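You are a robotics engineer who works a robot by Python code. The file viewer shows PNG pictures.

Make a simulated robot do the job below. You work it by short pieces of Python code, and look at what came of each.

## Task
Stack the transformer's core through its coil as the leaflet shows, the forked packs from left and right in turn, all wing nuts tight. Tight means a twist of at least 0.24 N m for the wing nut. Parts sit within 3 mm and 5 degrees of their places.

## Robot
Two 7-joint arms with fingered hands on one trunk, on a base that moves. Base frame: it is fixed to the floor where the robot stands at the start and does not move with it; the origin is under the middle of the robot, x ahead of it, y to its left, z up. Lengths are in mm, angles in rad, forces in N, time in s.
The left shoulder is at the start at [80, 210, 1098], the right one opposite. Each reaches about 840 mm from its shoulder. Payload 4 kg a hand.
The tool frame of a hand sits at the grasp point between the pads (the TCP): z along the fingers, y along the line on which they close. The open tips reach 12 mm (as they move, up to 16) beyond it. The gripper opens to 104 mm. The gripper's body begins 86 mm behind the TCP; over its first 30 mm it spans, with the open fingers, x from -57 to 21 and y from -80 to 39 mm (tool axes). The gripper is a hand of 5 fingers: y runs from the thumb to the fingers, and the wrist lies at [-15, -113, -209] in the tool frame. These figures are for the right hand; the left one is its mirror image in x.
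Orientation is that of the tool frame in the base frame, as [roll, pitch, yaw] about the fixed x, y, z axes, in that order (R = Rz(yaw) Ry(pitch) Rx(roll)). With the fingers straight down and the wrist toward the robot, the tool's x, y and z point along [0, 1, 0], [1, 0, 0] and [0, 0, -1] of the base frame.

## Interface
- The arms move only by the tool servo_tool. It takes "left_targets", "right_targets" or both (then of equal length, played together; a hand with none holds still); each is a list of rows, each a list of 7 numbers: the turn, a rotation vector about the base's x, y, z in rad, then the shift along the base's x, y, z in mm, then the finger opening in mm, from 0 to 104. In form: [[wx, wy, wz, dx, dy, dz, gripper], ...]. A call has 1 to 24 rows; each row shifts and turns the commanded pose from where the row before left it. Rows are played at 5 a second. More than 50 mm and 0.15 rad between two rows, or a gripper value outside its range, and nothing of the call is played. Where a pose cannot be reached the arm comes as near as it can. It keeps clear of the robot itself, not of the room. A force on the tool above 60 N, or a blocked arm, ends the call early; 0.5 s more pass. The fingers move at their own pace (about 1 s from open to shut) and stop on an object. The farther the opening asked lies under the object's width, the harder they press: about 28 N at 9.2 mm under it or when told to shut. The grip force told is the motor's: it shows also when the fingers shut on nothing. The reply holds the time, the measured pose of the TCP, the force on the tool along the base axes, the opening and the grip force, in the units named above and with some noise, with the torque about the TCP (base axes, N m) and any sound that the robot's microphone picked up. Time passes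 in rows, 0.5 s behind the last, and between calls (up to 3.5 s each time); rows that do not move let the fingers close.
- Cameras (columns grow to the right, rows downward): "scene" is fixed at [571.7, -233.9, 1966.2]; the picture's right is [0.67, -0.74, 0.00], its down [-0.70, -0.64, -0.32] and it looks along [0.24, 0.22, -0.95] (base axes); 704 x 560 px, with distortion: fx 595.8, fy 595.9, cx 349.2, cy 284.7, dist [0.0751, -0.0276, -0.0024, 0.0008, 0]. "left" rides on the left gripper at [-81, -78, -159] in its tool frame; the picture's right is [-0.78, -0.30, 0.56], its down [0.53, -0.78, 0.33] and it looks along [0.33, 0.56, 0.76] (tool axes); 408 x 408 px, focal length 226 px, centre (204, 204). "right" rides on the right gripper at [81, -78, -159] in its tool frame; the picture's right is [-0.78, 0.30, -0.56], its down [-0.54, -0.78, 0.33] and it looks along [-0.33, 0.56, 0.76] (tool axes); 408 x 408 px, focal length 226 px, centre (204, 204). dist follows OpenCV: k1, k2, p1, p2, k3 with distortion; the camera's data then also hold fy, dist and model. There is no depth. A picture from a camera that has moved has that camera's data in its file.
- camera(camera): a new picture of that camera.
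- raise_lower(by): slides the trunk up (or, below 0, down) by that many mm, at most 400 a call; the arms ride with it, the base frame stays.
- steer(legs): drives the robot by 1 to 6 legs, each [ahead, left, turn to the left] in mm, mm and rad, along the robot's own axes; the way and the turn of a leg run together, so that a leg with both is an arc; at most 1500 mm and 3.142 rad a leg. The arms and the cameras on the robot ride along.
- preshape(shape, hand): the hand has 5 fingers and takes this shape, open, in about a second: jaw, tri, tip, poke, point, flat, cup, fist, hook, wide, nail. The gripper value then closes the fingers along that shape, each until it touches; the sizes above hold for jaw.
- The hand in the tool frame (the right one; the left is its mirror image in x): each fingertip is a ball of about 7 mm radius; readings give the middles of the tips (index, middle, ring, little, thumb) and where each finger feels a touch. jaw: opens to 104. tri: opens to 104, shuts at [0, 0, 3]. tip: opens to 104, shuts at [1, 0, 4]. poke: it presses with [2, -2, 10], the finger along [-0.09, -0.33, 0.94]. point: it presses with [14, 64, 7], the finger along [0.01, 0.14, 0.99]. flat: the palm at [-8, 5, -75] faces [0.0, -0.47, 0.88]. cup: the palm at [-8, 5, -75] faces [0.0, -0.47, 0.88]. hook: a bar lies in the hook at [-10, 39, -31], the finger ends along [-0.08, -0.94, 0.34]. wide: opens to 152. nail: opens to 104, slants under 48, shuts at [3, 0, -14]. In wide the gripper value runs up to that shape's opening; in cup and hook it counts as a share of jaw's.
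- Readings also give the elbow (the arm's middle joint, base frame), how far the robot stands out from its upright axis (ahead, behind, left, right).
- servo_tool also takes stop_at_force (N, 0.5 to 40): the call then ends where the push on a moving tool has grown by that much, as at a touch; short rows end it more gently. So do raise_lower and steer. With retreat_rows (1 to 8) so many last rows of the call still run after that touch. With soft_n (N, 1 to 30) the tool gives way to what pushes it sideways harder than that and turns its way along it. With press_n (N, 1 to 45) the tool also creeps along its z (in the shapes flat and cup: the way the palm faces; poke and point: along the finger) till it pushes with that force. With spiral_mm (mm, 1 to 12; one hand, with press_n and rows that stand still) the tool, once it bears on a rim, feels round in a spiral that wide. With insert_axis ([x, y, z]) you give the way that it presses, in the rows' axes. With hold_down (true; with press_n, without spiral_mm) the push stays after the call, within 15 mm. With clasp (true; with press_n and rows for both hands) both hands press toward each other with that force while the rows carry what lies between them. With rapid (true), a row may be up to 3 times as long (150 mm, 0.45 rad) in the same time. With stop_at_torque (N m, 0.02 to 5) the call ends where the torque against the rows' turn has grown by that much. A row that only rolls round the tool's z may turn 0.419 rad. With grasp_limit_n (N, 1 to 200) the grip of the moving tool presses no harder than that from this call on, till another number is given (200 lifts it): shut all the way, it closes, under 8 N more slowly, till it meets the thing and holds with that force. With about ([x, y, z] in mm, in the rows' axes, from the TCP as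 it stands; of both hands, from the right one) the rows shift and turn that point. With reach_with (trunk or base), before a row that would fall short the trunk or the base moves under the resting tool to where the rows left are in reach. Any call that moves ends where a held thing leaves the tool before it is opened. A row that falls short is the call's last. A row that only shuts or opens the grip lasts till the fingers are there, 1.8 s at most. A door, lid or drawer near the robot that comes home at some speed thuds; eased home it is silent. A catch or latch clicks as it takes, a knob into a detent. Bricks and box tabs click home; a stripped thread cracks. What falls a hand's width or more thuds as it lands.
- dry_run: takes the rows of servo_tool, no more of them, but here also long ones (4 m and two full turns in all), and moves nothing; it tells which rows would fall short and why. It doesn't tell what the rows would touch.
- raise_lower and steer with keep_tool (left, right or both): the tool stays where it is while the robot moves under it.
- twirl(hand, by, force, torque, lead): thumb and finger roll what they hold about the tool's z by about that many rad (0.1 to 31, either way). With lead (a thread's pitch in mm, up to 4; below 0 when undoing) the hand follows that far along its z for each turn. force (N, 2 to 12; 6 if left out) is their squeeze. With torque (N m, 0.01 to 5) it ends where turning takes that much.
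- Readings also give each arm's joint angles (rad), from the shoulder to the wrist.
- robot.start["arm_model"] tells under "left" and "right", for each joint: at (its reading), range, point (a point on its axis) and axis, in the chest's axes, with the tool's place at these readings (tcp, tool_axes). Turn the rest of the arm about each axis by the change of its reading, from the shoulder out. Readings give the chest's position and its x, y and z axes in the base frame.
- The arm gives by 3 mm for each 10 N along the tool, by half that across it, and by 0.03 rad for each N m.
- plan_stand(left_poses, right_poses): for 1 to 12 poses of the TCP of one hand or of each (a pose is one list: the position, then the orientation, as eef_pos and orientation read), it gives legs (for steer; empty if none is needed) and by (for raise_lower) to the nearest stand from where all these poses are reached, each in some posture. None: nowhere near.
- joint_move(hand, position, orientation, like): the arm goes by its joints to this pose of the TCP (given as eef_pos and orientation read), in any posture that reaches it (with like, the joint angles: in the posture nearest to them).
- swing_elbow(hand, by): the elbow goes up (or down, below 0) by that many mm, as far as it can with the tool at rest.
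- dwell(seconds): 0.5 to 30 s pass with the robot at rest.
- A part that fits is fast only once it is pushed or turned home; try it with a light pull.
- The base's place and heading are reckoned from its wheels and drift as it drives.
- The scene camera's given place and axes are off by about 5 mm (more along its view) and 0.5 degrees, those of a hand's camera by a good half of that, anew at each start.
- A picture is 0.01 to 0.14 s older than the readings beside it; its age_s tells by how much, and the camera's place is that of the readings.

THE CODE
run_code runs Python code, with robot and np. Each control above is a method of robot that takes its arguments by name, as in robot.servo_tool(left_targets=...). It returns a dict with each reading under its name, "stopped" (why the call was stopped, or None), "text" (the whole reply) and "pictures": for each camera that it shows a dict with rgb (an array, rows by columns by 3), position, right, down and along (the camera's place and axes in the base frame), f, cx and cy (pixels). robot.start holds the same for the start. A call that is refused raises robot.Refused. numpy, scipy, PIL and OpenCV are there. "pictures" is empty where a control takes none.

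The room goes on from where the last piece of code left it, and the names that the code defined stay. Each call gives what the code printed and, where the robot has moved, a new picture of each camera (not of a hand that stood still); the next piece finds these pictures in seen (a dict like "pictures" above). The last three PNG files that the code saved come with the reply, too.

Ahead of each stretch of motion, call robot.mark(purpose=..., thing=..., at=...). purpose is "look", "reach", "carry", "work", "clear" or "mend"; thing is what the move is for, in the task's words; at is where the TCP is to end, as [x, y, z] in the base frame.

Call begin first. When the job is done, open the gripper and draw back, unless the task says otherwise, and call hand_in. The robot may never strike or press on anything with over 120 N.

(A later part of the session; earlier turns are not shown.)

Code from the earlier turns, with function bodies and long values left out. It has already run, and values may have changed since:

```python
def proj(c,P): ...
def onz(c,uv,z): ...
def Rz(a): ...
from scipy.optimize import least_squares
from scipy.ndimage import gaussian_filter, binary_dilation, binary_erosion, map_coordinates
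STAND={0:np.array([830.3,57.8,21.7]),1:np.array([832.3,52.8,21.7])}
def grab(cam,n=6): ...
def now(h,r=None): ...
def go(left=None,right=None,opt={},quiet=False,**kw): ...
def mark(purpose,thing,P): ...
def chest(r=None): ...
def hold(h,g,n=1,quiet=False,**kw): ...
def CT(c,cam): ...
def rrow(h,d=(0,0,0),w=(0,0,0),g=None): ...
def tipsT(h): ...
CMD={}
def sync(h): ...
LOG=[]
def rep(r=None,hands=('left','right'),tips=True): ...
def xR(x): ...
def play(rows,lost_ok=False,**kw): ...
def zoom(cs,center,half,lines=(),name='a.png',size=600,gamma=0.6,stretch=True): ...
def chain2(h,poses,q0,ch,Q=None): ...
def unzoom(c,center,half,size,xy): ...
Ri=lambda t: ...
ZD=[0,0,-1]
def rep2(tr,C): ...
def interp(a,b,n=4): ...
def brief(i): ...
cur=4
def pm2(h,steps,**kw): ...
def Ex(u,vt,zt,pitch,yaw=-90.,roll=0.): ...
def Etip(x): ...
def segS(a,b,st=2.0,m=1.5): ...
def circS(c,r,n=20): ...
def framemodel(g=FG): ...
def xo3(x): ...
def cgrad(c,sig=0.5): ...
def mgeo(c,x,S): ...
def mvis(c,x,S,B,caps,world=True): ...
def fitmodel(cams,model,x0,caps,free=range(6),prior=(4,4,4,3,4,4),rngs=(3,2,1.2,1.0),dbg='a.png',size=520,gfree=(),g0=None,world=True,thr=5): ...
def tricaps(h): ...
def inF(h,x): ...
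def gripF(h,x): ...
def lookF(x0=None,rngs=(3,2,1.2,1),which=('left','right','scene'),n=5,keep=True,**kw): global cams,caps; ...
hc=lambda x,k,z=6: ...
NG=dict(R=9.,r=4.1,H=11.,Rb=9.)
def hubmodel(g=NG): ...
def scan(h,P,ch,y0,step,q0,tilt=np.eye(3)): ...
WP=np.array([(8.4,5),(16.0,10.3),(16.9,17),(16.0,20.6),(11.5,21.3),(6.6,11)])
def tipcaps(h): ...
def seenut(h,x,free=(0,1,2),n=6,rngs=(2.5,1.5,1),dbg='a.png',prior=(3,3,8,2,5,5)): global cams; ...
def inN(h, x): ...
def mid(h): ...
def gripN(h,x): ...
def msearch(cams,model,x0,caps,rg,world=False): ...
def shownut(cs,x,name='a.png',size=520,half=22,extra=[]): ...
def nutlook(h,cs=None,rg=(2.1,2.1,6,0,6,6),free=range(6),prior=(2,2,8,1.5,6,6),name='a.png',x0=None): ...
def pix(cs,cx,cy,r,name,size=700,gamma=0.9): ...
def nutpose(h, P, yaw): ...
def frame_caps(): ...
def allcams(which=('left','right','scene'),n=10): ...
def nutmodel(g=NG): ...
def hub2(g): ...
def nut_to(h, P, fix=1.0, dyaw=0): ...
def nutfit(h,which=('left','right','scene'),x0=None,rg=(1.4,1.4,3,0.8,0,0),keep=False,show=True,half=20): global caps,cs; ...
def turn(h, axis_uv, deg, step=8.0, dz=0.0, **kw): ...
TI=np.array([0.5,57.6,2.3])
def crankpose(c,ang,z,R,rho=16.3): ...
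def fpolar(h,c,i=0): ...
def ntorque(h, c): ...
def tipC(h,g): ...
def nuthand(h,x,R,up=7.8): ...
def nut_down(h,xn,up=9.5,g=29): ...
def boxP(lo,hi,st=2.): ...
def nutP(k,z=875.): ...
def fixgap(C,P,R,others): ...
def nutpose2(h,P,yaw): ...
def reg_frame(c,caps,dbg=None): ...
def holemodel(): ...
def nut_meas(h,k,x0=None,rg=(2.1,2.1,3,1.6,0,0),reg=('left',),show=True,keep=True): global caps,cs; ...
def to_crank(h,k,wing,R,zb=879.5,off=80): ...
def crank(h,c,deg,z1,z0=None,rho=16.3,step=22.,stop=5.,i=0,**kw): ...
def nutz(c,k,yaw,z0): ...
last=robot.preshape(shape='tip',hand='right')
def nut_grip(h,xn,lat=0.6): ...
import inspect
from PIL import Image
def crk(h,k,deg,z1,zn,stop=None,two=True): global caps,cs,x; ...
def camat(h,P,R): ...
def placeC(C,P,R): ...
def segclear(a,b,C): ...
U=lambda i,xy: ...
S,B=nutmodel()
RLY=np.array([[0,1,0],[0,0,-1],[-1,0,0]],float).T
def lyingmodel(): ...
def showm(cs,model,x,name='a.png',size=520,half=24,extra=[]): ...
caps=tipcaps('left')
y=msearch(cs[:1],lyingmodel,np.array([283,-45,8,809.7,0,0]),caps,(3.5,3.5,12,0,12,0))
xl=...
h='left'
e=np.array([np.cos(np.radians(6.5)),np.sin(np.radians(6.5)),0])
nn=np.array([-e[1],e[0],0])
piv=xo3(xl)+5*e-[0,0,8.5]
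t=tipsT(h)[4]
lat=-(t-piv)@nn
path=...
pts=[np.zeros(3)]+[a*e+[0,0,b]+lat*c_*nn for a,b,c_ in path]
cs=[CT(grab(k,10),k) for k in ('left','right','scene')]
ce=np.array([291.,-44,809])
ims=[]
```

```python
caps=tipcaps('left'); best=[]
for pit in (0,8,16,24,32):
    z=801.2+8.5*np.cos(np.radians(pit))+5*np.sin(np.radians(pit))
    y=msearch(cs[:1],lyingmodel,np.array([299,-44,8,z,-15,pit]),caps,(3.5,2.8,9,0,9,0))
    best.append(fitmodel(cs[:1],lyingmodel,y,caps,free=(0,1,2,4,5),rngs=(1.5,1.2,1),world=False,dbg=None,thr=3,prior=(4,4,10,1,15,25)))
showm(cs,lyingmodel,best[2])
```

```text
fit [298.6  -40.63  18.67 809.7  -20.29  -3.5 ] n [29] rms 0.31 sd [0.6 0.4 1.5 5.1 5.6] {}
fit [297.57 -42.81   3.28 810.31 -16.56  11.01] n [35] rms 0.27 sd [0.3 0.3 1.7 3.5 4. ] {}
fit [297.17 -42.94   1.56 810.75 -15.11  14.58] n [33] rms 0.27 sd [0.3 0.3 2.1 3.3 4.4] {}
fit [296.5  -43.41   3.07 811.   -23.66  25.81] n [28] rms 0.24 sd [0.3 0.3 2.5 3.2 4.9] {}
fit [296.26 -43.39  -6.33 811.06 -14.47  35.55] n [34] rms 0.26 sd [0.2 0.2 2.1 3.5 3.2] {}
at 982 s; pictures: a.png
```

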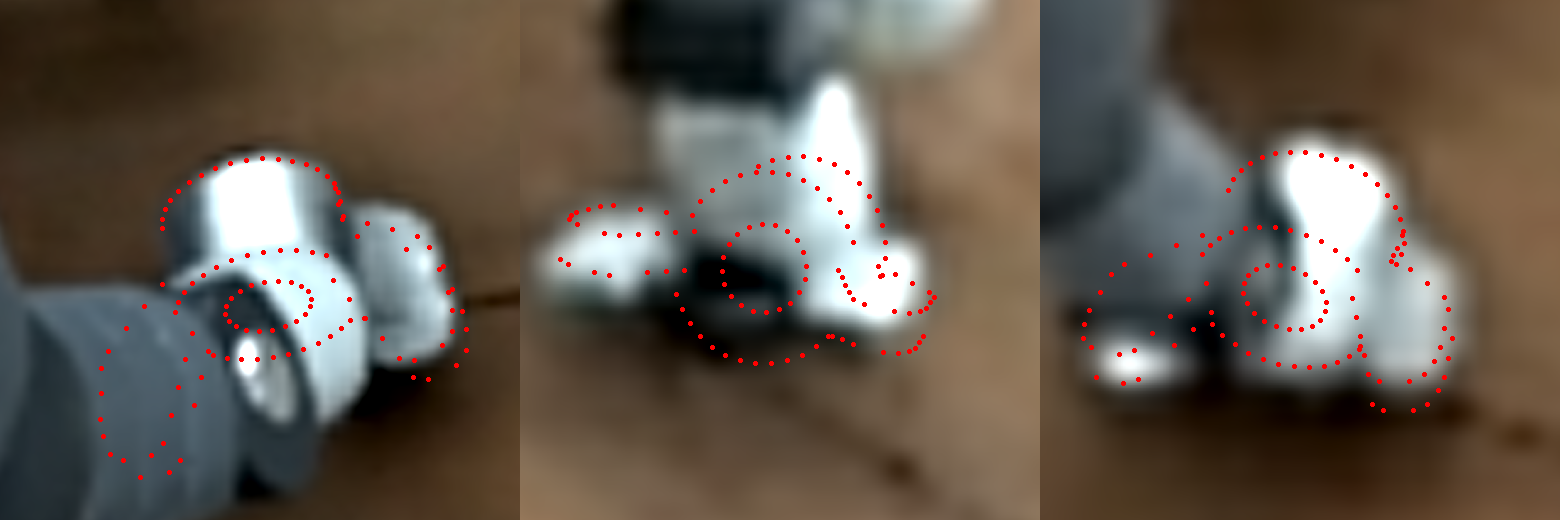

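```python
h='left'; P0,R0=CMD[h]; xl=np.array([298.4,-42.6,4,809.7,-21,0])
e=np.array([np.cos(np.radians(xl[2])),np.sin(np.radians(xl[2])),0]); piv=xo3(xl)+5*e-[0,0,8.5]
tip=piv+[0,0,33]; PA=tip-R0@TI
w=[(P0+[-3,0,9],R0,31),(P0+[-14,-1,16],R0,50),(PA+[0,0,1],R0,104)]
chain2(h,[(P0,R0)]+[a[:2] for a in w],last['left_joint angles'],chest())
mark('mend','wing nut (roll it upright)',PA)
go(left=w,vmax=14,rnd=5); hold(h) if False else None
c=CT(grab(h,12),h); cs=[c,CT(grab('right',10),'right'),CT(grab('scene',10),'scene')]; caps=tipcaps(h)
y=msearch([c],lyingmodel,xl,caps,(3.5,3.5,12,0,6,0))
xl=fitmodel([c],lyingmodel,y,caps,free=(0,1,2,4),rngs=(1.5,1.2,1),world=False,dbg=None,thr=3,prior=(4,4,10,1,15,25)); showm(cs,lyingmodel,xl,half=30); print(tipsT(h)[0])
```

```text
[310. -40. 823.] [-0.28  0.85 -0.74  0.74  0.16 -0.73  1.26] err 0 mg 0.7 elb [ -33.  263. 1020.] wr [ 180.   51. 1001.] leaf (165, 32)
[307. -40. 832.] [-0.26  0.85 -0.74  0.79  0.16 -0.77  1.26] err 0 mg 0.75 elb [ -33.  266. 1018.] wr [ 177.   51. 1010.] leaf (168, 34)
[296. -41. 839.] [-0.25  0.82 -0.74  0.86  0.13 -0.82  1.28] err 0 mg 0.83 elb [ -38.  270. 1013.] wr [ 166.   50. 1017.] leaf (173, 40)
[246. -51. 838.] [-0.24  0.7  -0.77  1.07  0.03 -0.92  1.37] err 0 mg 1.03 elb [-64. 279. 990.] wr [ 117.   40. 1016.] leaf (190, 52)
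  track err left [ 0.1  0.  -1.8] [ 0.04 -0.08 -0.07]
left T [246.6 -51.  835.7] rpy [-27.8  -0.    9.3] F [ 0.1  0.5 -0.2] M [-0.01  0.   -0.01] w 95.5 gf 0.2 q [-0.26  0.71 -0.75  1.03  0.02 -0.91  1.37] elb [-69. 281. 991.]
    tips [-0.4, 55.8, 3.7] [-0.7, -58.3, 2.3] mean F 
  t 984.5 chest z 1231.1 []
fit [300.15 -44.2   -2.62 809.7  -20.56   0.  ] n [52] rms 0.39 sd [0.3 0.4 2.2 1.6] {}
[301.99083938 -44.00574153 832.64450782]
at 986 s; pictures: scene, left, a.png
```

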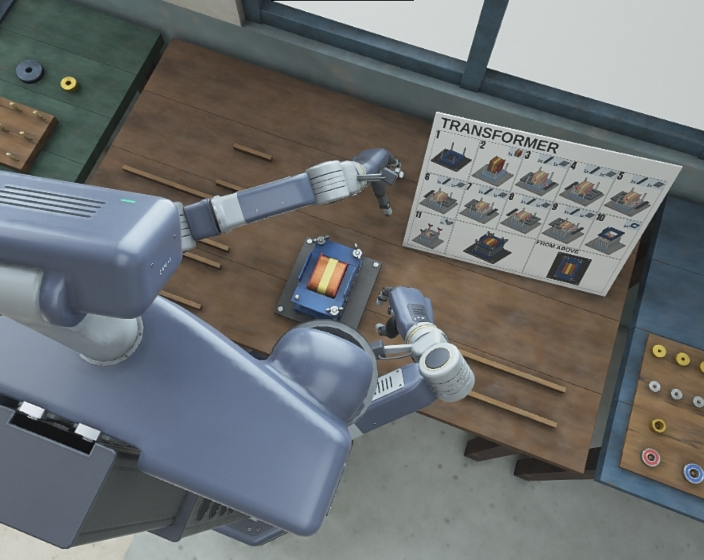

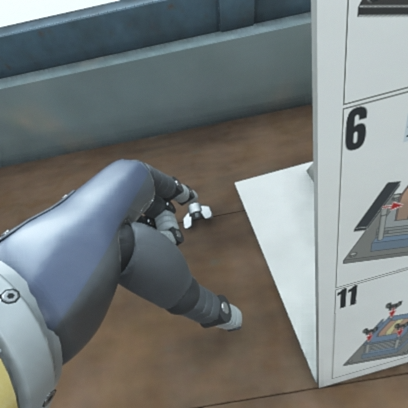

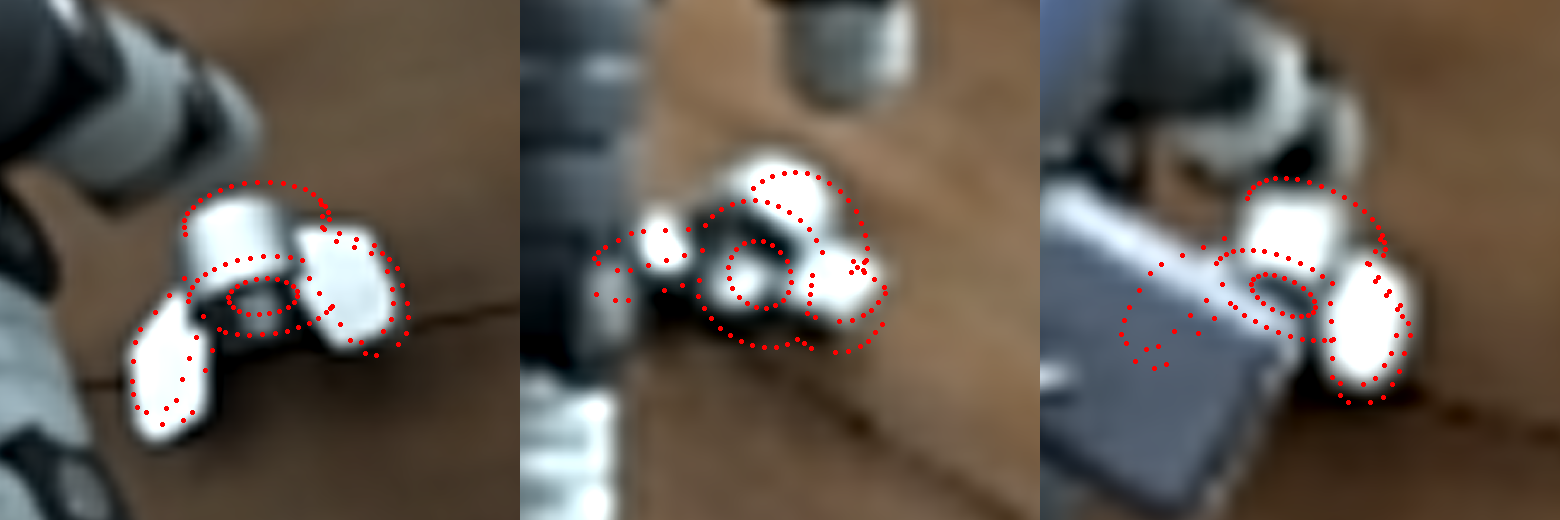

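```python
def mscore(c,model,x,caps):
    S,B=model(); gr=cgrad(c,0.6); v=mvis(c,x,S,B,caps,False); P,p,n=mgeo(c,x,S[v]); g=np.sqrt(sum((map_coordinates(gx,p.T[::-1],order=1)*n[:,0]+map_coordinates(gy,p.T[::-1],order=1)*n[:,1])**2 for gx,gy in gr[1:2])); return np.minimum(g,30).mean()
out=[]
for yaw in (0,6,12):
  for ro in (-22,-12,0):
    x_=fitmodel([c],lyingmodel,np.array([298.8,-43.4,yaw,809.7,ro,0]),caps,free=(0,1,2,4,5),rngs=(1.5,1.2,1,0.8),world=False,dbg=None,thr=3,prior=(4,4,10,1,15,8)); out.append((mscore(c,lyingmodel,x_,caps),x_))
print([round(o[0],1) for o in out]); xl=max(out,key=lambda o:o[0])[1]; showm(cs[:1],lyingmodel,xl,half=24,size=800,extra=[([tipsT(h)[0]],'lime')])
```

```text
fit [298.95 -44.26  -3.68 809.7  -17.05  -8.8 ] n [58] rms 0.3 sd [0.2 0.3 1.8 2.3 2. ] {}
fit [298.96 -44.27  -3.44 809.7  -16.85  -8.53] n [59] rms 0.3 sd [0.2 0.3 1.9 2.5 2. ] {}
fit [298.99 -44.65  -0.27 809.7    4.49  -7.08] n [53] rms 0.31 sd [0.3 0.3 1.8 7.  1.8] {}
fit [299.31 -43.54   6.79 809.7  -28.86  -6.8 ] n [49] rms 0.31 sd [0.3 0.5 2.3 2.1 1.9] {}
fit [298.58 -43.38   6.48 809.7   -1.28  -4.18] n [53] rms 0.33 sd [0.3 0.4 2.7 6.2 2.4] {}
fit [298.49 -43.34   7.28 809.7   -0.08  -3.45] n [51] rms 0.31 sd [0.3 0.4 2.3 5.3 2.4] {}
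fit [299.33 -43.58   6.76 809.7  -28.86  -6.88] n [48] rms 0.32 sd [0.3 0.6 2.7 2.2 2.1] {}
fit [299.16 -43.41   7.33 809.7   -3.81  -7.21] n [48] rms 0.32 sd [0.3 0.4 3.1 6.7 2. ] {}
fit [298.61 -43.38   6.89 809.7   -0.31  -4.23] n [55] rms 0.35 sd [0.3 0.5 2.6 5.5 2.3] {}
[np.float64(16.0), np.float64(16.0), np.float64(13.9), np.float64(15.6), np.float64(14.9), np.float64(14.9), np.float64(15.5), np.float64(14.7), np.float64(14.9)]
at 986 s; pictures: a.png
```

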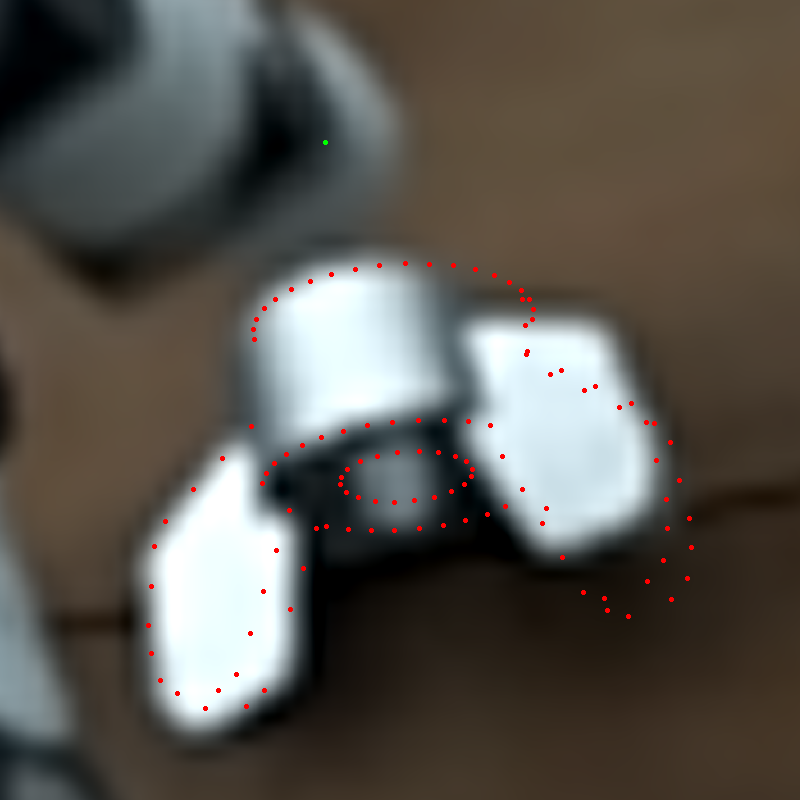

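```python
ce=xo3(xl).copy(); ob=[((-16,10.3),(603,322),1),((-16,20.6),(642,510),1),((-11.5,21.3),(552,552),1),((-6.6,10.2),(470,428),0.5),((-8.4,4.5),(468,320),0.5),((16,10.3),(150,570),1),((16,20.6),(190,735),1),((11.5,21.3),(283,690),1),((6.6,10.2),(293,520),0.5)]
def res(y):
    x=np.array([y[0],y[1],y[2],809.7,y[3],y[4]]); r=[]
    for (a,z),xy,w_ in ob:
        p=(np.array([a,-1.8,z-5]))@RLY.T@xR(x).T+xo3(x); r+=list(w_*(proj(c,p)-unzoom(c,ce,24,800,xy)))
    return np.r_[r,y[4]/10]
s=least_squares(res,[299,-43,8,-20,0]); print(s.x.round(1),s.fun.round(1))
xl=np.array([*s.x[:3],809.7,*s.x[3:]]); showm(cs,lyingmodel,xl,half=24,size=520,extra=[([tipsT(h)[0]],'lime')])
```

```text
[299.8 -42.7   4.7 -27.6  -5. ] [-0.5  1.2 -0.3 -0.6  1.3 -0.5 -0.2 -0.5 -0.1 -0.1  0.8  0.1  0.4 -0.6 -1.4  0.8 -0.2 -0.4 -0.5]
at 986 s; pictures: a.png
```

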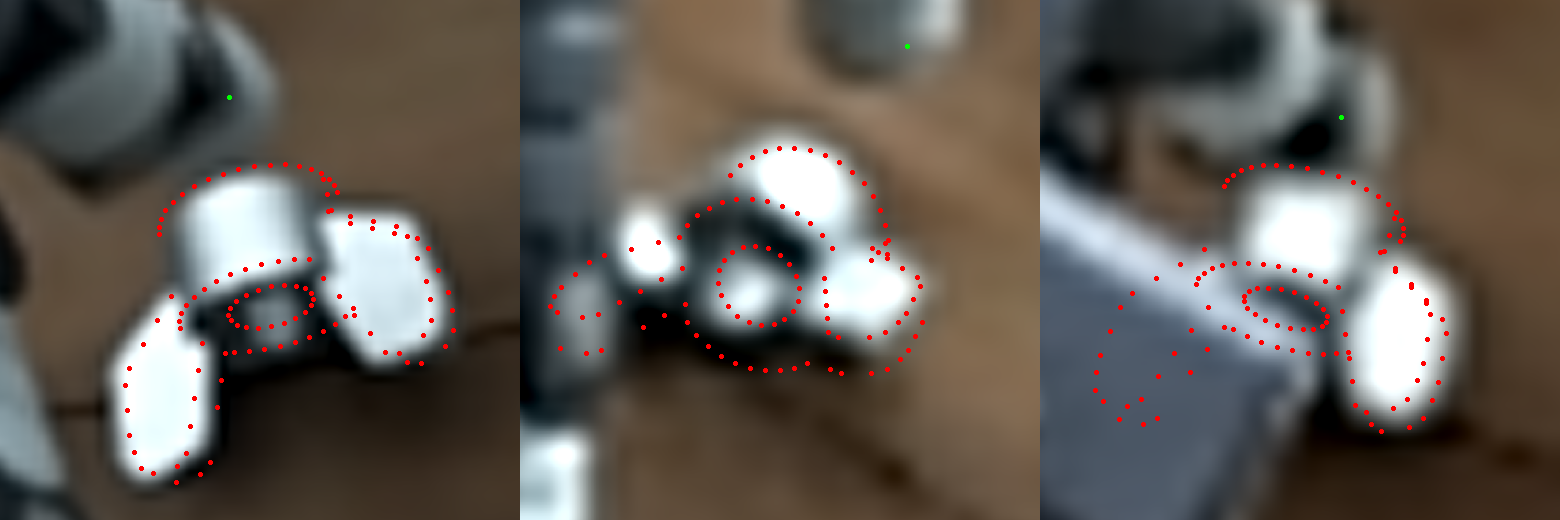

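```python
xl=np.array([298.9,-43.0,5,809.7,-22,0]); e=np.array([np.cos(np.radians(xl[2])),np.sin(np.radians(xl[2])),0]); nn=np.array([-e[1],e[0],0]); piv=xo3(xl)+5*e-[0,0,8.5]
P,R=now(h); t=P+R@TI; d=piv-1.2*e-t; d[2]=0; print(d)
play({h:[rrow(h,d*0.5+[0,0,-1.5])]*2+[rrow(h,(0,0,-0.8))]*9},stop_at_force=1.8,lost_ok=True)
def fin(): 
    t=tipsT(h)[0]; P,R=now(h); tc=last.get(h+'_touch',[None])[0]; print('tip',np.round([(t-piv)@e,(t-piv)@nn,t[2]-801.2],1),'touch',None if tc is None else np.round([(P+R@tc-piv)@e,(P+R@tc-piv)@nn,(P+R@tc)[2]-801.2],1))
fin(); cs=[CT(grab(k,10),k) for k in ('left','right','scene')]; showm(cs,lyingmodel,xl,half=28,extra=[([tipsT(h)[0]],'lime')])
```

```text
[-0.84697253 -0.38451431  0.        ]
  track err left [ 0.4  1.1 -1.2] [ 0.04 -0.07 -0.06]
left T [246.  -50.3 825.8] rpy [-27.8  -0.    9.3] F [-0.7  0.3 -0.3] M [-0.04  0.01  0.01] w 93.9 gf 0.0 q [-0.27  0.7  -0.75  1.    0.01 -0.88  1.38] elb [-67. 277. 992.]
    tips [0.2, 55.3, 3.4] [-0.7, -58.3, 2.3] mean F 
  t 990.4 chest z 1231.1 []
tip [-3.1  0.1 21.5] touch None
at 992 s; pictures: scene, left, a.png
```

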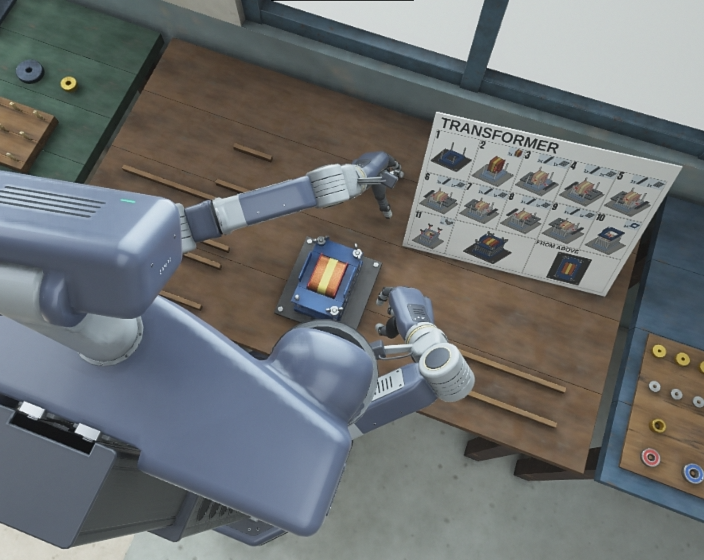

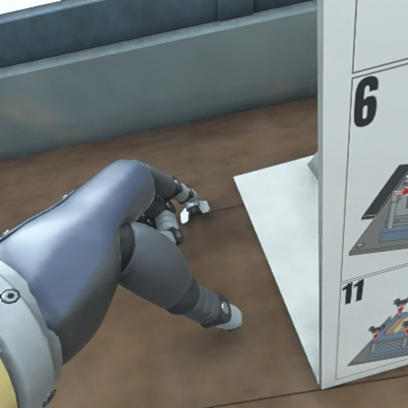

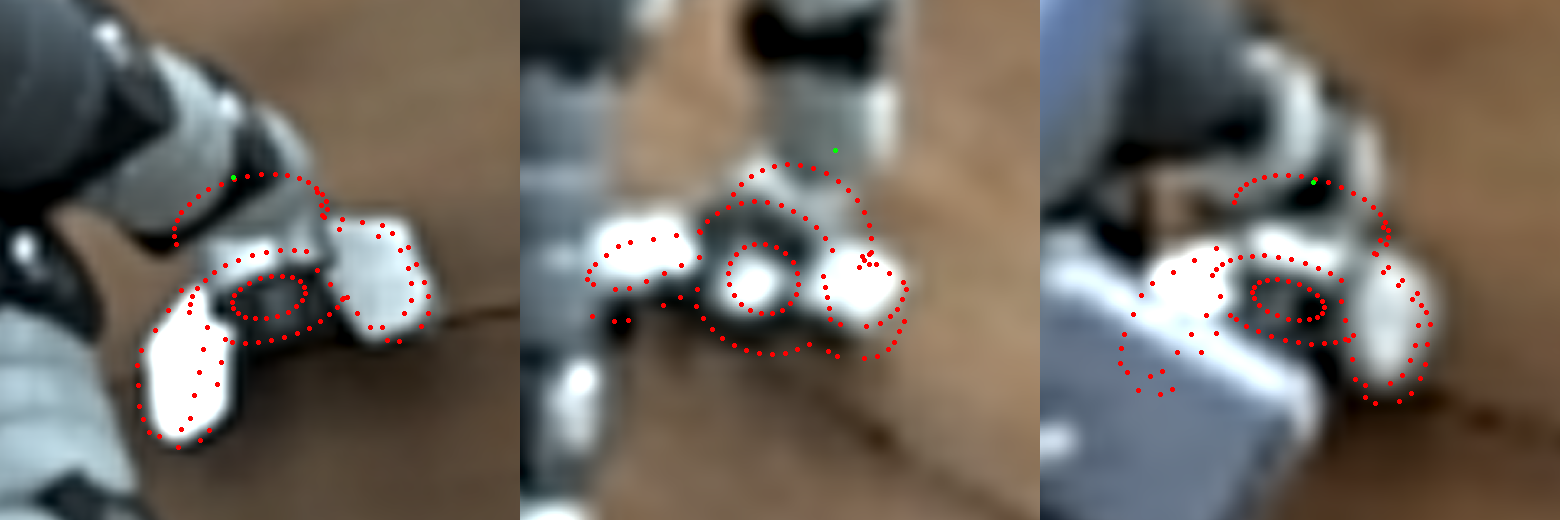

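```python
play({h:[rrow(h,e*1.0),rrow(h,e*0.9)]},quiet=True)
play({h:[rrow(h)]*4},press_n=1.6,insert_axis=ZD,lost_ok=True)
fin(); cs=[CT(grab(k,10),k) for k in ('left','right','scene')]; showm(cs,lyingmodel,xl,half=28,extra=[([tipsT(h)[0]],'lime')])
```

```text
left T [248.4 -50.5 824.2] rpy [-28.    0.1   9.4] F [-1.4  0.2  1. ] M [-0.01 -0.06 -0.03] w 95.6 gf 0.1 q [-0.28  0.71 -0.75  0.98  0.01 -0.87  1.38] elb [-65. 277. 992.]
    tips [0.1, 57.4, 3.2] [-0.7, -58.3, 2.3] mean F [ 0.05 -0.03  0.16]
  t 995.2 chest z 1231.2 ['left_touch: [[2.4, 56.9, 7.7], -, -, -, -]']
tip [ 1.4 -0.1 20. ] touch [ 0.9 -0.2 14.9]
at 996 s; pictures: scene, left, a.png
```

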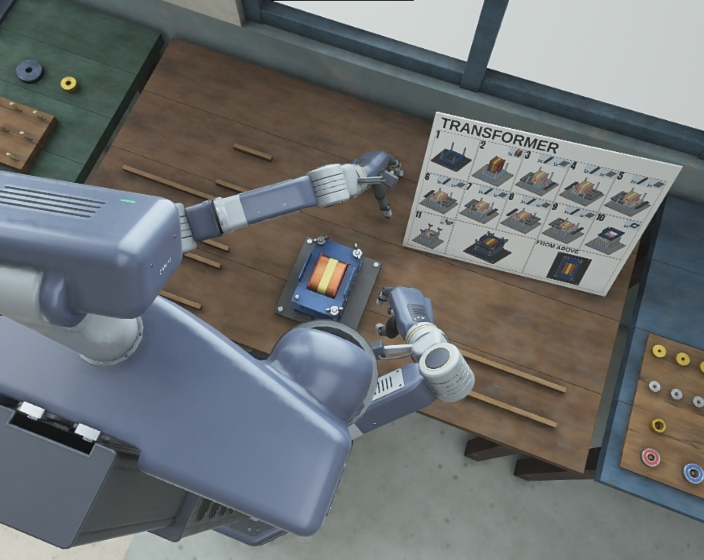

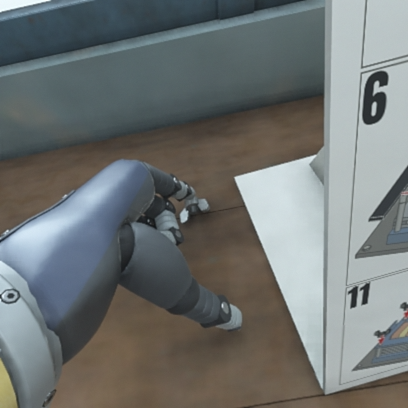

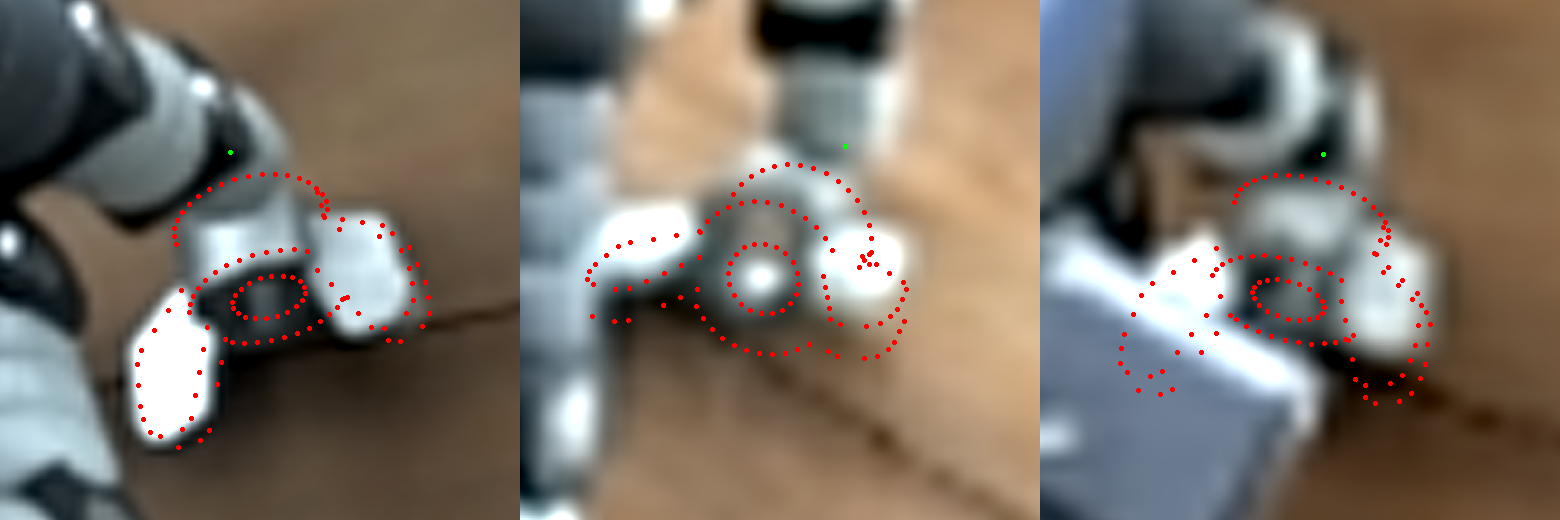

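```python
xs=np.linspace(0,12.5,12); zs=-0.016*xs**2
play({h:[rrow(h,e*(xs[i+1]-xs[i])+[0,0,zs[i+1]-zs[i]]) for i in range(11)]},press_n=1.4,insert_axis=ZD,lost_ok=True)
fin(); cs=[CT(grab(k,10),k) for k in ('left','right','scene')]; ims=[]
for c in cs:
    zoom([c],piv+[2,0,10],30,lines=[([tipsT(h)[0],piv],'lime')],name='a.png',size=520,gamma=0.9); ims.append(np.array(Image.open('a.png')))
Image.fromarray(np.hstack(ims)).save('a.png')
```

```text
left T [260.5 -50.3 815.6] rpy [-27.9   0.    9.5] F [ 1.   0.6 -0.2] M [0.02 0.02 0.  ] w 90.2 gf 0.0 q [-0.29  0.74 -0.74  0.9   0.03 -0.81  1.37] elb [-63. 275. 995.]
    tips [-0.4, 59.5, 2.3] [-0.7, -58.3, 2.3] mean F 
  t 1000.9 chest z 1231.1 []
tip [15.5 -0.7 12.5] touch None
at 1002 s; pictures: scene, left, a.png
```

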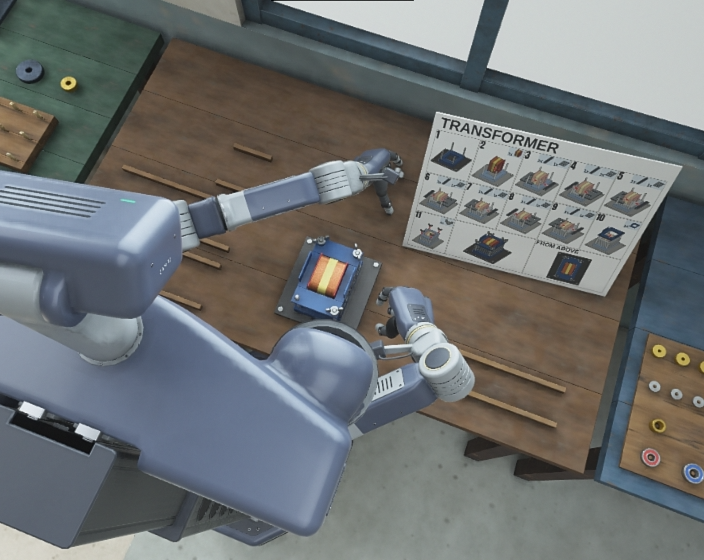

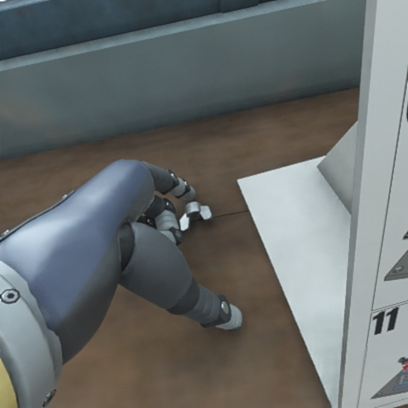

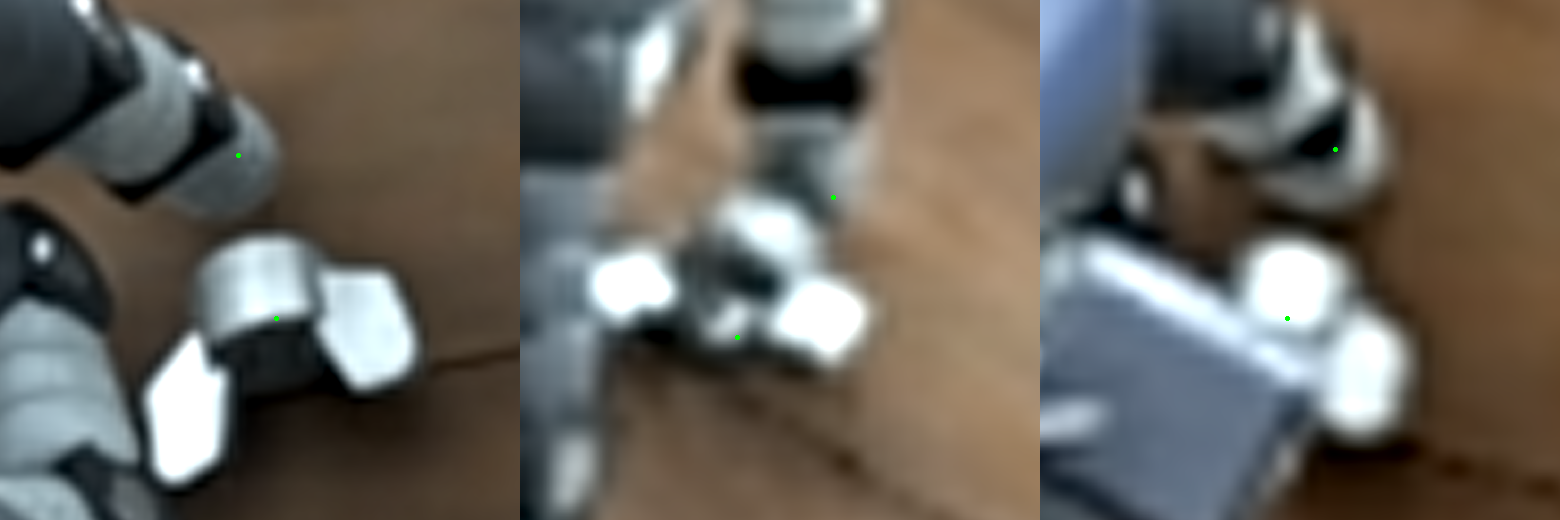

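```python
c=cs[0]; ce=piv+[2,0,10]
for z in (816.3,818.2):
    print(z,[onz(c,unzoom(c,ce,30,520,xy),z).round(1) for xy in ((252,237),(270,319))])
ob=[((-16,10.3),(392,272),1),((-16,20.6),(415,368),1),((-11.5,21.3),(362,392),1),((-6.6,10.2),(318,325),0.5),((-8.4,4.5),(322,270),0.5),((16,10.3),(146,398),1),((16,20.6),(165,488),1),((11.5,21.3),(222,465),1),((6.6,10.2),(228,372),0.5)]
def res(y):
    x=np.array([y[0],y[1],y[2],808.9,y[3],y[4]]); r=[]
    for (a,z),xy,w_ in ob:
        p=(np.array([a,-1.8,z-5]))@RLY.T@xR(x).T+xo3(x); r+=list(w_*(proj(c,p)-unzoom(c,ce,30,520,xy)))
    return np.r_[r,y[4]/4]
s=least_squares(res,[299,-43,8,-20,0]); print(s.x.round(1),s.fun.round(1)); print(piv,tipsT(h)[0]); print(LOG[-1][2]); print(LOG[-2][2])
```

```text
816.3 [array([305.7, -42.5, 816.3]), array([294.5, -43.3, 816.3])]
818.2 [array([304.4, -42.7, 818.2]), array([293.4, -43.5, 818.2])]
[300.4 -42.6   4.4 -24.3  -2.2] [-0.5  1.3 -0.6 -0.6  1.7 -0.7 -0.  -0.4 -0.1 -0.1  1.1  0.5  0.7 -0.8 -2.1  0.7 -0.4 -0.3 -0.5]
[303.88097349 -42.56422129 801.2       ] [319.37140644 -41.93576512 813.72342406]
clock: 1000.9
left_eef_pos: [1097.3, 103.8, 815.6]
left_orientation: [-3.141, 0.487, 2.107]
left_ft_force: [0.7, 0.9, -0.2]
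left_moment: [0.01, 0.02, 0.0]
left_gripper_width: 90.2
left_gripper_force: 0.0
left_shape: tip
left_fingertips: [[-0.4, 59.5, 2.3], [9.1, -3.6, -47.0], [24.8, -6.9, -56.2], [37.0, -9.2, -61.8], [-0.7, -58.3, 2.3]]
left_joint angles: [-0.291, 0.735, -0.74, 0.901, 0.028, -0.813, 1.37]
left_elbow: [677.8, 290.0, 995.4]
right_eef_pos: [839.8, -76.7, 902.0]
right_orientation: [3.007, -0.383, 2.32]
right_ft_force: [-0.6, -0.3, 0.1]
right_moment: [-0.01, 0.01, -0.01]
right_gripper_width: 30.3
right_gripper_force: 0.0
right_shape: tip
right_fingertips: [[0.2, 22.7, 3.9], [-8.5, -3.4, -46.6], [-24.7, -7.6, -55.0], [-36.4, -8.8, -60.6], [-0.4, -24.0, 2.8]]
right_joint angles: [0.44, -0.258, 0.454, 2.187, 1.009, -1.819, -0.763]
right_elbow: [548.2, -116.0, 943.4]
left joints allow a turn about the tool's z of: [0.698, -1.047]
trunk travel left (down, up): [-603.0, 237.0]
robot x, y, heading: [490.3, 34.9, 0.37]
stands out: [657.0, 270.0, 290.0, 423.0]
chest position: [494.3, 34.8, 1231.1]
chest axes: [[0.9319, 0.3628, -0.0019], [-0.3628, 0.9319, 0.0007], [0.002, 0.0, 1.0]]
clock: 995.2
left_eef_pos: [1086.1, 99.3, 824.2]
left_orientation: [-3.139, 0.489, 2.106]
left_ft_force: [-1.4, -0.3, 1.0]
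left_mean force: [0.06, -0.01, 0.16]
left_moment: [0.01, -0.06, -0.03]
left_gripper_width: 95.6
left_gripper_force: 0.1
left_shape: tip
left_fingertips: [[0.1, 57.4, 3.2], [9.1, -3.6, -47.0], [24.8, -6.9, -56.2], [37.0, -9.2, -61.8], [-0.7, -58.3, 2.3]]
left_touch: [[2.4, 56.9, 7.7], -, -, -, -]
left_joint angles: [-0.278, 0.707, -0.749, 0.981, 0.01, -0.866, 1.381]
left_elbow: [674.9, 291.3, 992.0]
right_eef_pos: [839.7, -76.7, 902.1]
right_orientation: [3.007, -0.383, 2.32]
right_ft_force: [-0.5, 0.0, -0.3]
right_mean force: [0.02, -0.01, -0.26]
right_moment: [0.04, -0.01, 0.0]
right_gripper_width: 30.3
right_gripper_force: 0.1
right_shape: tip
right_fingertips: [[0.2, 22.7, 3.9], [-8.5, -3.4, -46.6], [-24.7, -7.6, -55.0], [-36.4, -8.8, -60.6], [-0.4, -24.0, 2.8]]
right_joint angles: [0.438, -0.258, 0.454, 2.187, 1.009, -1.819, -0.763]
right_elbow: [548.2, -116.0, 943.4]
left joints allow a turn about the tool's z of: [0.698, -1.222]
trunk travel left (down, up): [-603.0, 237.0]
robot x, y, heading: [490.3, 34.9, 0.37]
stands out: [644.0, 270.0, 289.0, 423.0]
chest position: [494.2, 34.8, 1231.2]
chest axes: [[0.9319, 0.3628, -0.0017], [-0.3628, 0.9319, 0.0007], [0.0019, 0.0, 1.0]]
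at 1002 s; pictures: none, as the robot has not moved
```

```python
xl=np.array([300.0,-42.8,4.5,808.9,-24,0]); e=np.array([np.cos(np.radians(xl[2])),np.sin(np.radians(xl[2])),0]); nn=np.array([-e[1],e[0],0]); piv=np.r_[(xo3(xl)+5*e)[:2],801.2]
sync(h); P0,R0=CMD[h]; t=tipsT(h)[0]; d=piv-4.3*e+[0,0,24.5]-t
go(left=[(P0+[-2,0,9],R0,104),(P0+d*[0.5,0.5,1]+[0,0,2.5],R0,104),(P0+d,R0,104)],vmax=7,rnd=4,quiet=True); fin()
t=tipsT(h)[0]; d=piv-4.3*e-t; d[2]=0; d*=0.6
play({h:[rrow(h,d*0.5+[0,0,-1.0])]*2+[rrow(h,(0,0,-0.7))]*7},stop_at_force=2.6,lost_ok=True,quiet=True); print(last['stopped'],last['left_ft_force']); fin()
def pics3(ce,half=30,L=()):
    global cs
    cs=[CT(grab(k,6),k) for k in ('left','right','scene')]; ims=[]
    for c in cs:
        zoom([c],ce,half,lines=L,name='a.png',size=520,gamma=0.9); ims.append(np.array(Image.open('a.png')))
    Image.fromarray(np.hstack(ims)).save('a.png')
pics3(piv+[0,0,10],L=[([tipsT(h)[0],piv],'lime')]); rep(hands=[h])
```

```text
tip [-4.2  1.  25.3] touch None
stopped in row 9 (left hand): the force on the tool changed by as much as was asked; the commanded pose now lies on the row's line, as far along as the tool got [1.1, 0.8, 2.9]
tip [-11.3  -2.   19.8] touch [-8.9 -0.3 13. ]
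left T [243.2 -50.8 823.4] rpy [-28.   -0.5   9.5] F [1.3 0.3 2.9] M [ 0.02 -0.21  0.01] w 90.1 gf 0.1 q [-0.28  0.68 -0.74  1.01 -0.02 -0.87  1.39] elb [-74. 279. 986.]
    tips [-1.2, 50.9, 3.9] [-0.7, -58.3, 2.3] mean F 
  t 1008.2 chest z 1231.2 ['left_touch: [[3.3, 53.3, 9.2], -, -, -, -]', "stopped in row 9 (left hand): the force on the tool changed by as much as was asked; the commanded pose now lies on the row's line, as far along as the tool got"]
at 1009 s; pictures: scene, left, a.png
```

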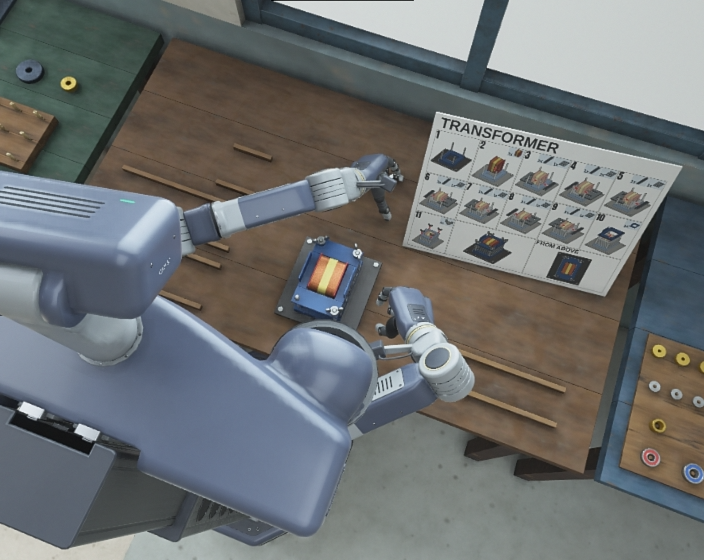

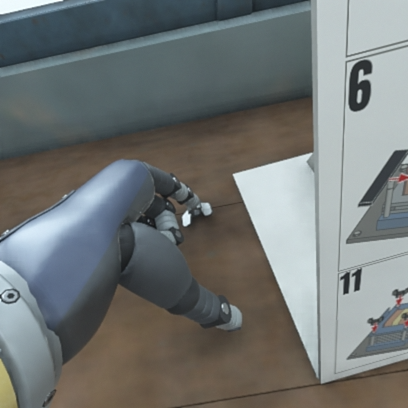

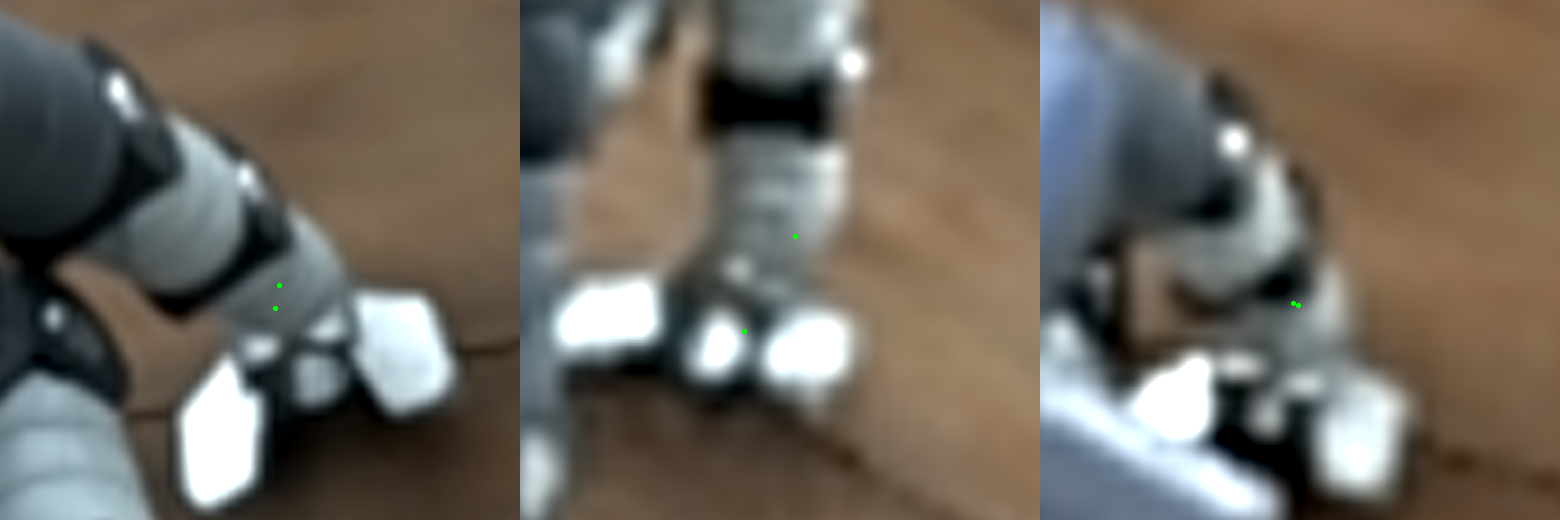

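```python
def dragstep(dx,dz,n=3):
    play({h:[rrow(h,e*dx/n+[0,0,dz/n])]*n},lost_ok=True,quiet=True); Z=Rz(-np.radians(STAND[cur][2])); print((Z@last['left_ft_force']).round(1),last['left_fingertips'][0],last.get('left_touch'),now(h)[0].round(1)); fin()
dragstep(5,0)
pics3(piv+[0,0,10],L=[([tipsT(h)[0],piv],'lime')])
```

```text
[-1.6  0.7  4.8] [-0.4, 45.4, 4.8] [[2.1, 45.6, 9.1], None, None, None, None] [245.9 -51.6 824.4]
tip [-14.1  -3.2  19.7] touch [-13.9  -3.   14.7]
at 1013 s; pictures: scene, left, a.png
```

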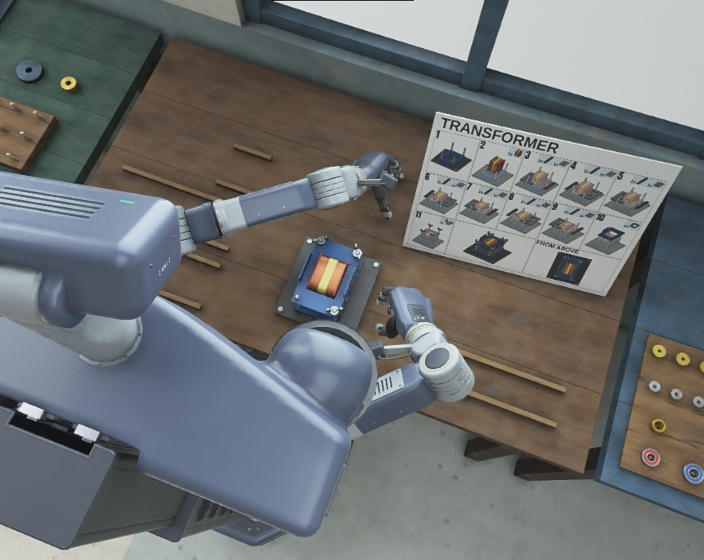

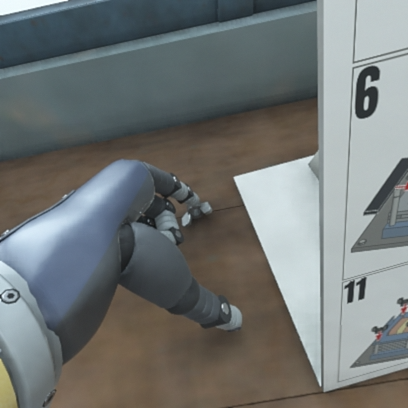

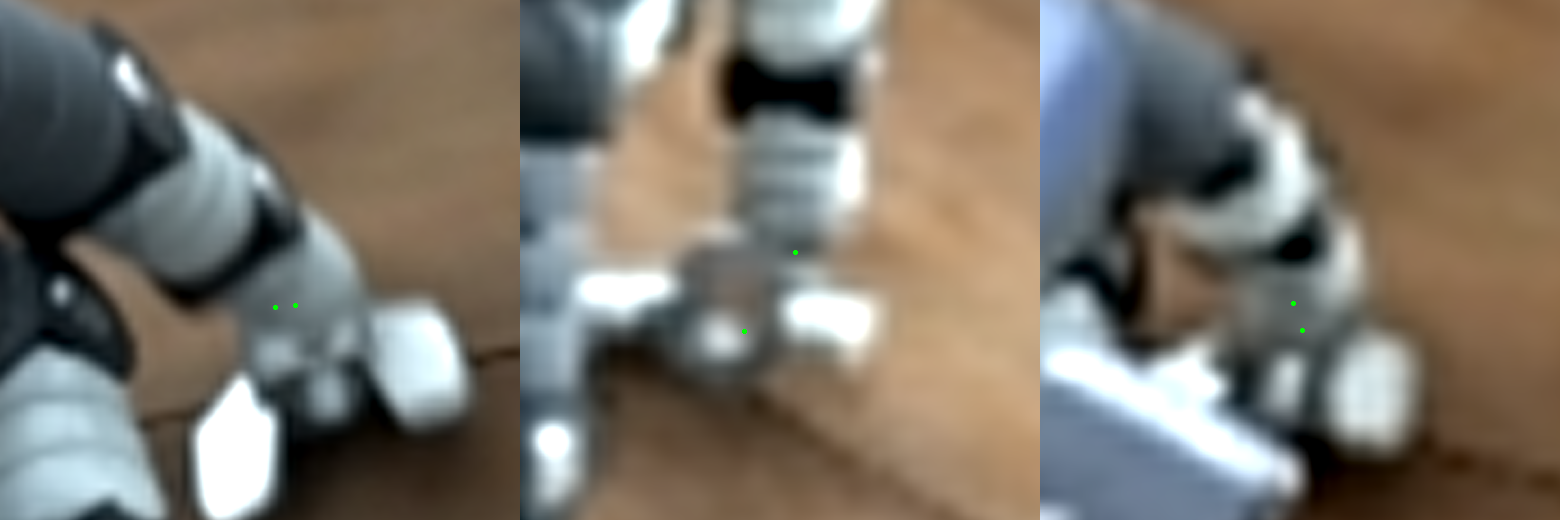

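```python
pics3(piv+[0,0,10],L=[([tipsT(h)[0],piv],'lime')])
r=robot.camera(camera='left'); print([k for k in r]); print(r['text'][:1500])
```

```text
['stopped', 'text', 'taken', 'pictures']
taken
at 1017 s; pictures: a.png
```

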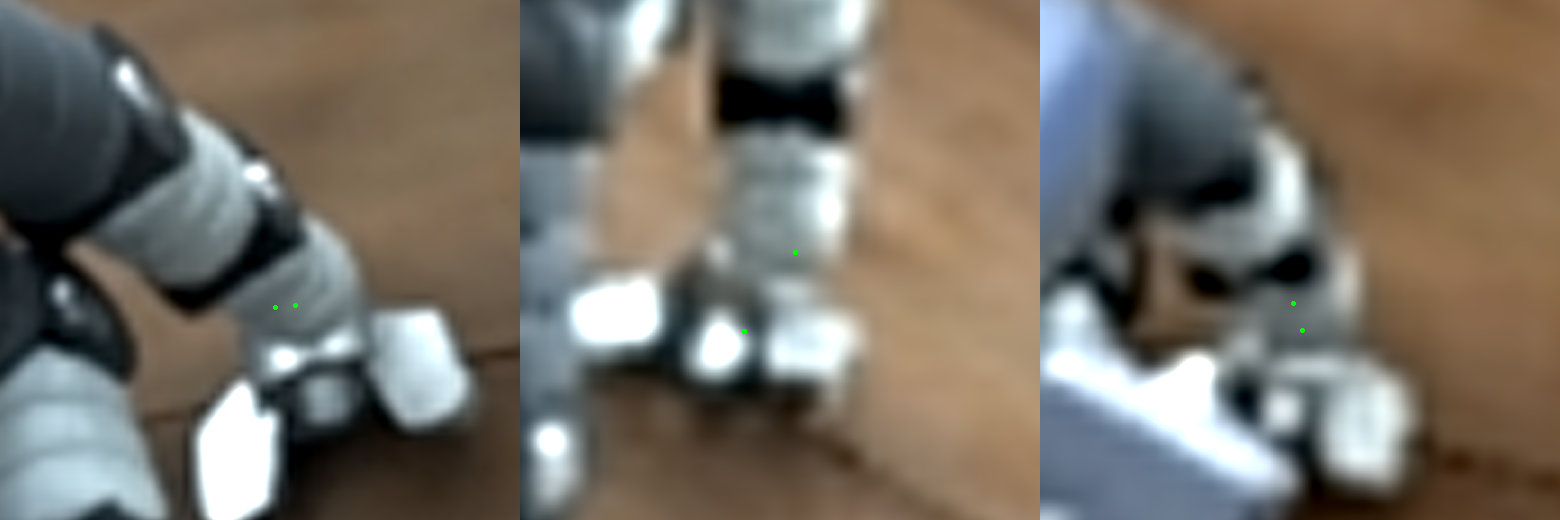

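```python
xs=np.array([0,1.5,3.5,6,8.5,11,13.5,16,18]); zs=np.array([0,0.1,0.1,0,-0.3,-0.8,-1.4,-2.1,-2.7])
play({h:[rrow(h,e*(xs[i+1]-xs[i])+[0,0,zs[i+1]-zs[i]]) for i in range(len(xs)-1)]},lost_ok=True); fin()
pics3(piv+[-3,0,10],L=[([tipsT(h)[0],piv],'lime')])
```

```text
track err left [ 0.  -0.3 -2. ] [0.15 0.51 0.  ]
left T [265.  -49.9 819.2] rpy [-27.8  -0.1   9.4] F [ 0.1  0.2 -0.1] M [ 0.01 -0.   -0.01] w 96.3 gf 0.1 q [-0.3   0.74 -0.72  0.89  0.03 -0.81  1.36] elb [-63. 273. 999.]
    tips [0.2, 56.3, 2.5] [-0.6, -58.7, 2.9] mean F 
  t 1021.0 chest z 1231.8 []
tip [15.8 -0.4 15.8] touch None
at 1022 s; pictures: scene, left, a.png
```

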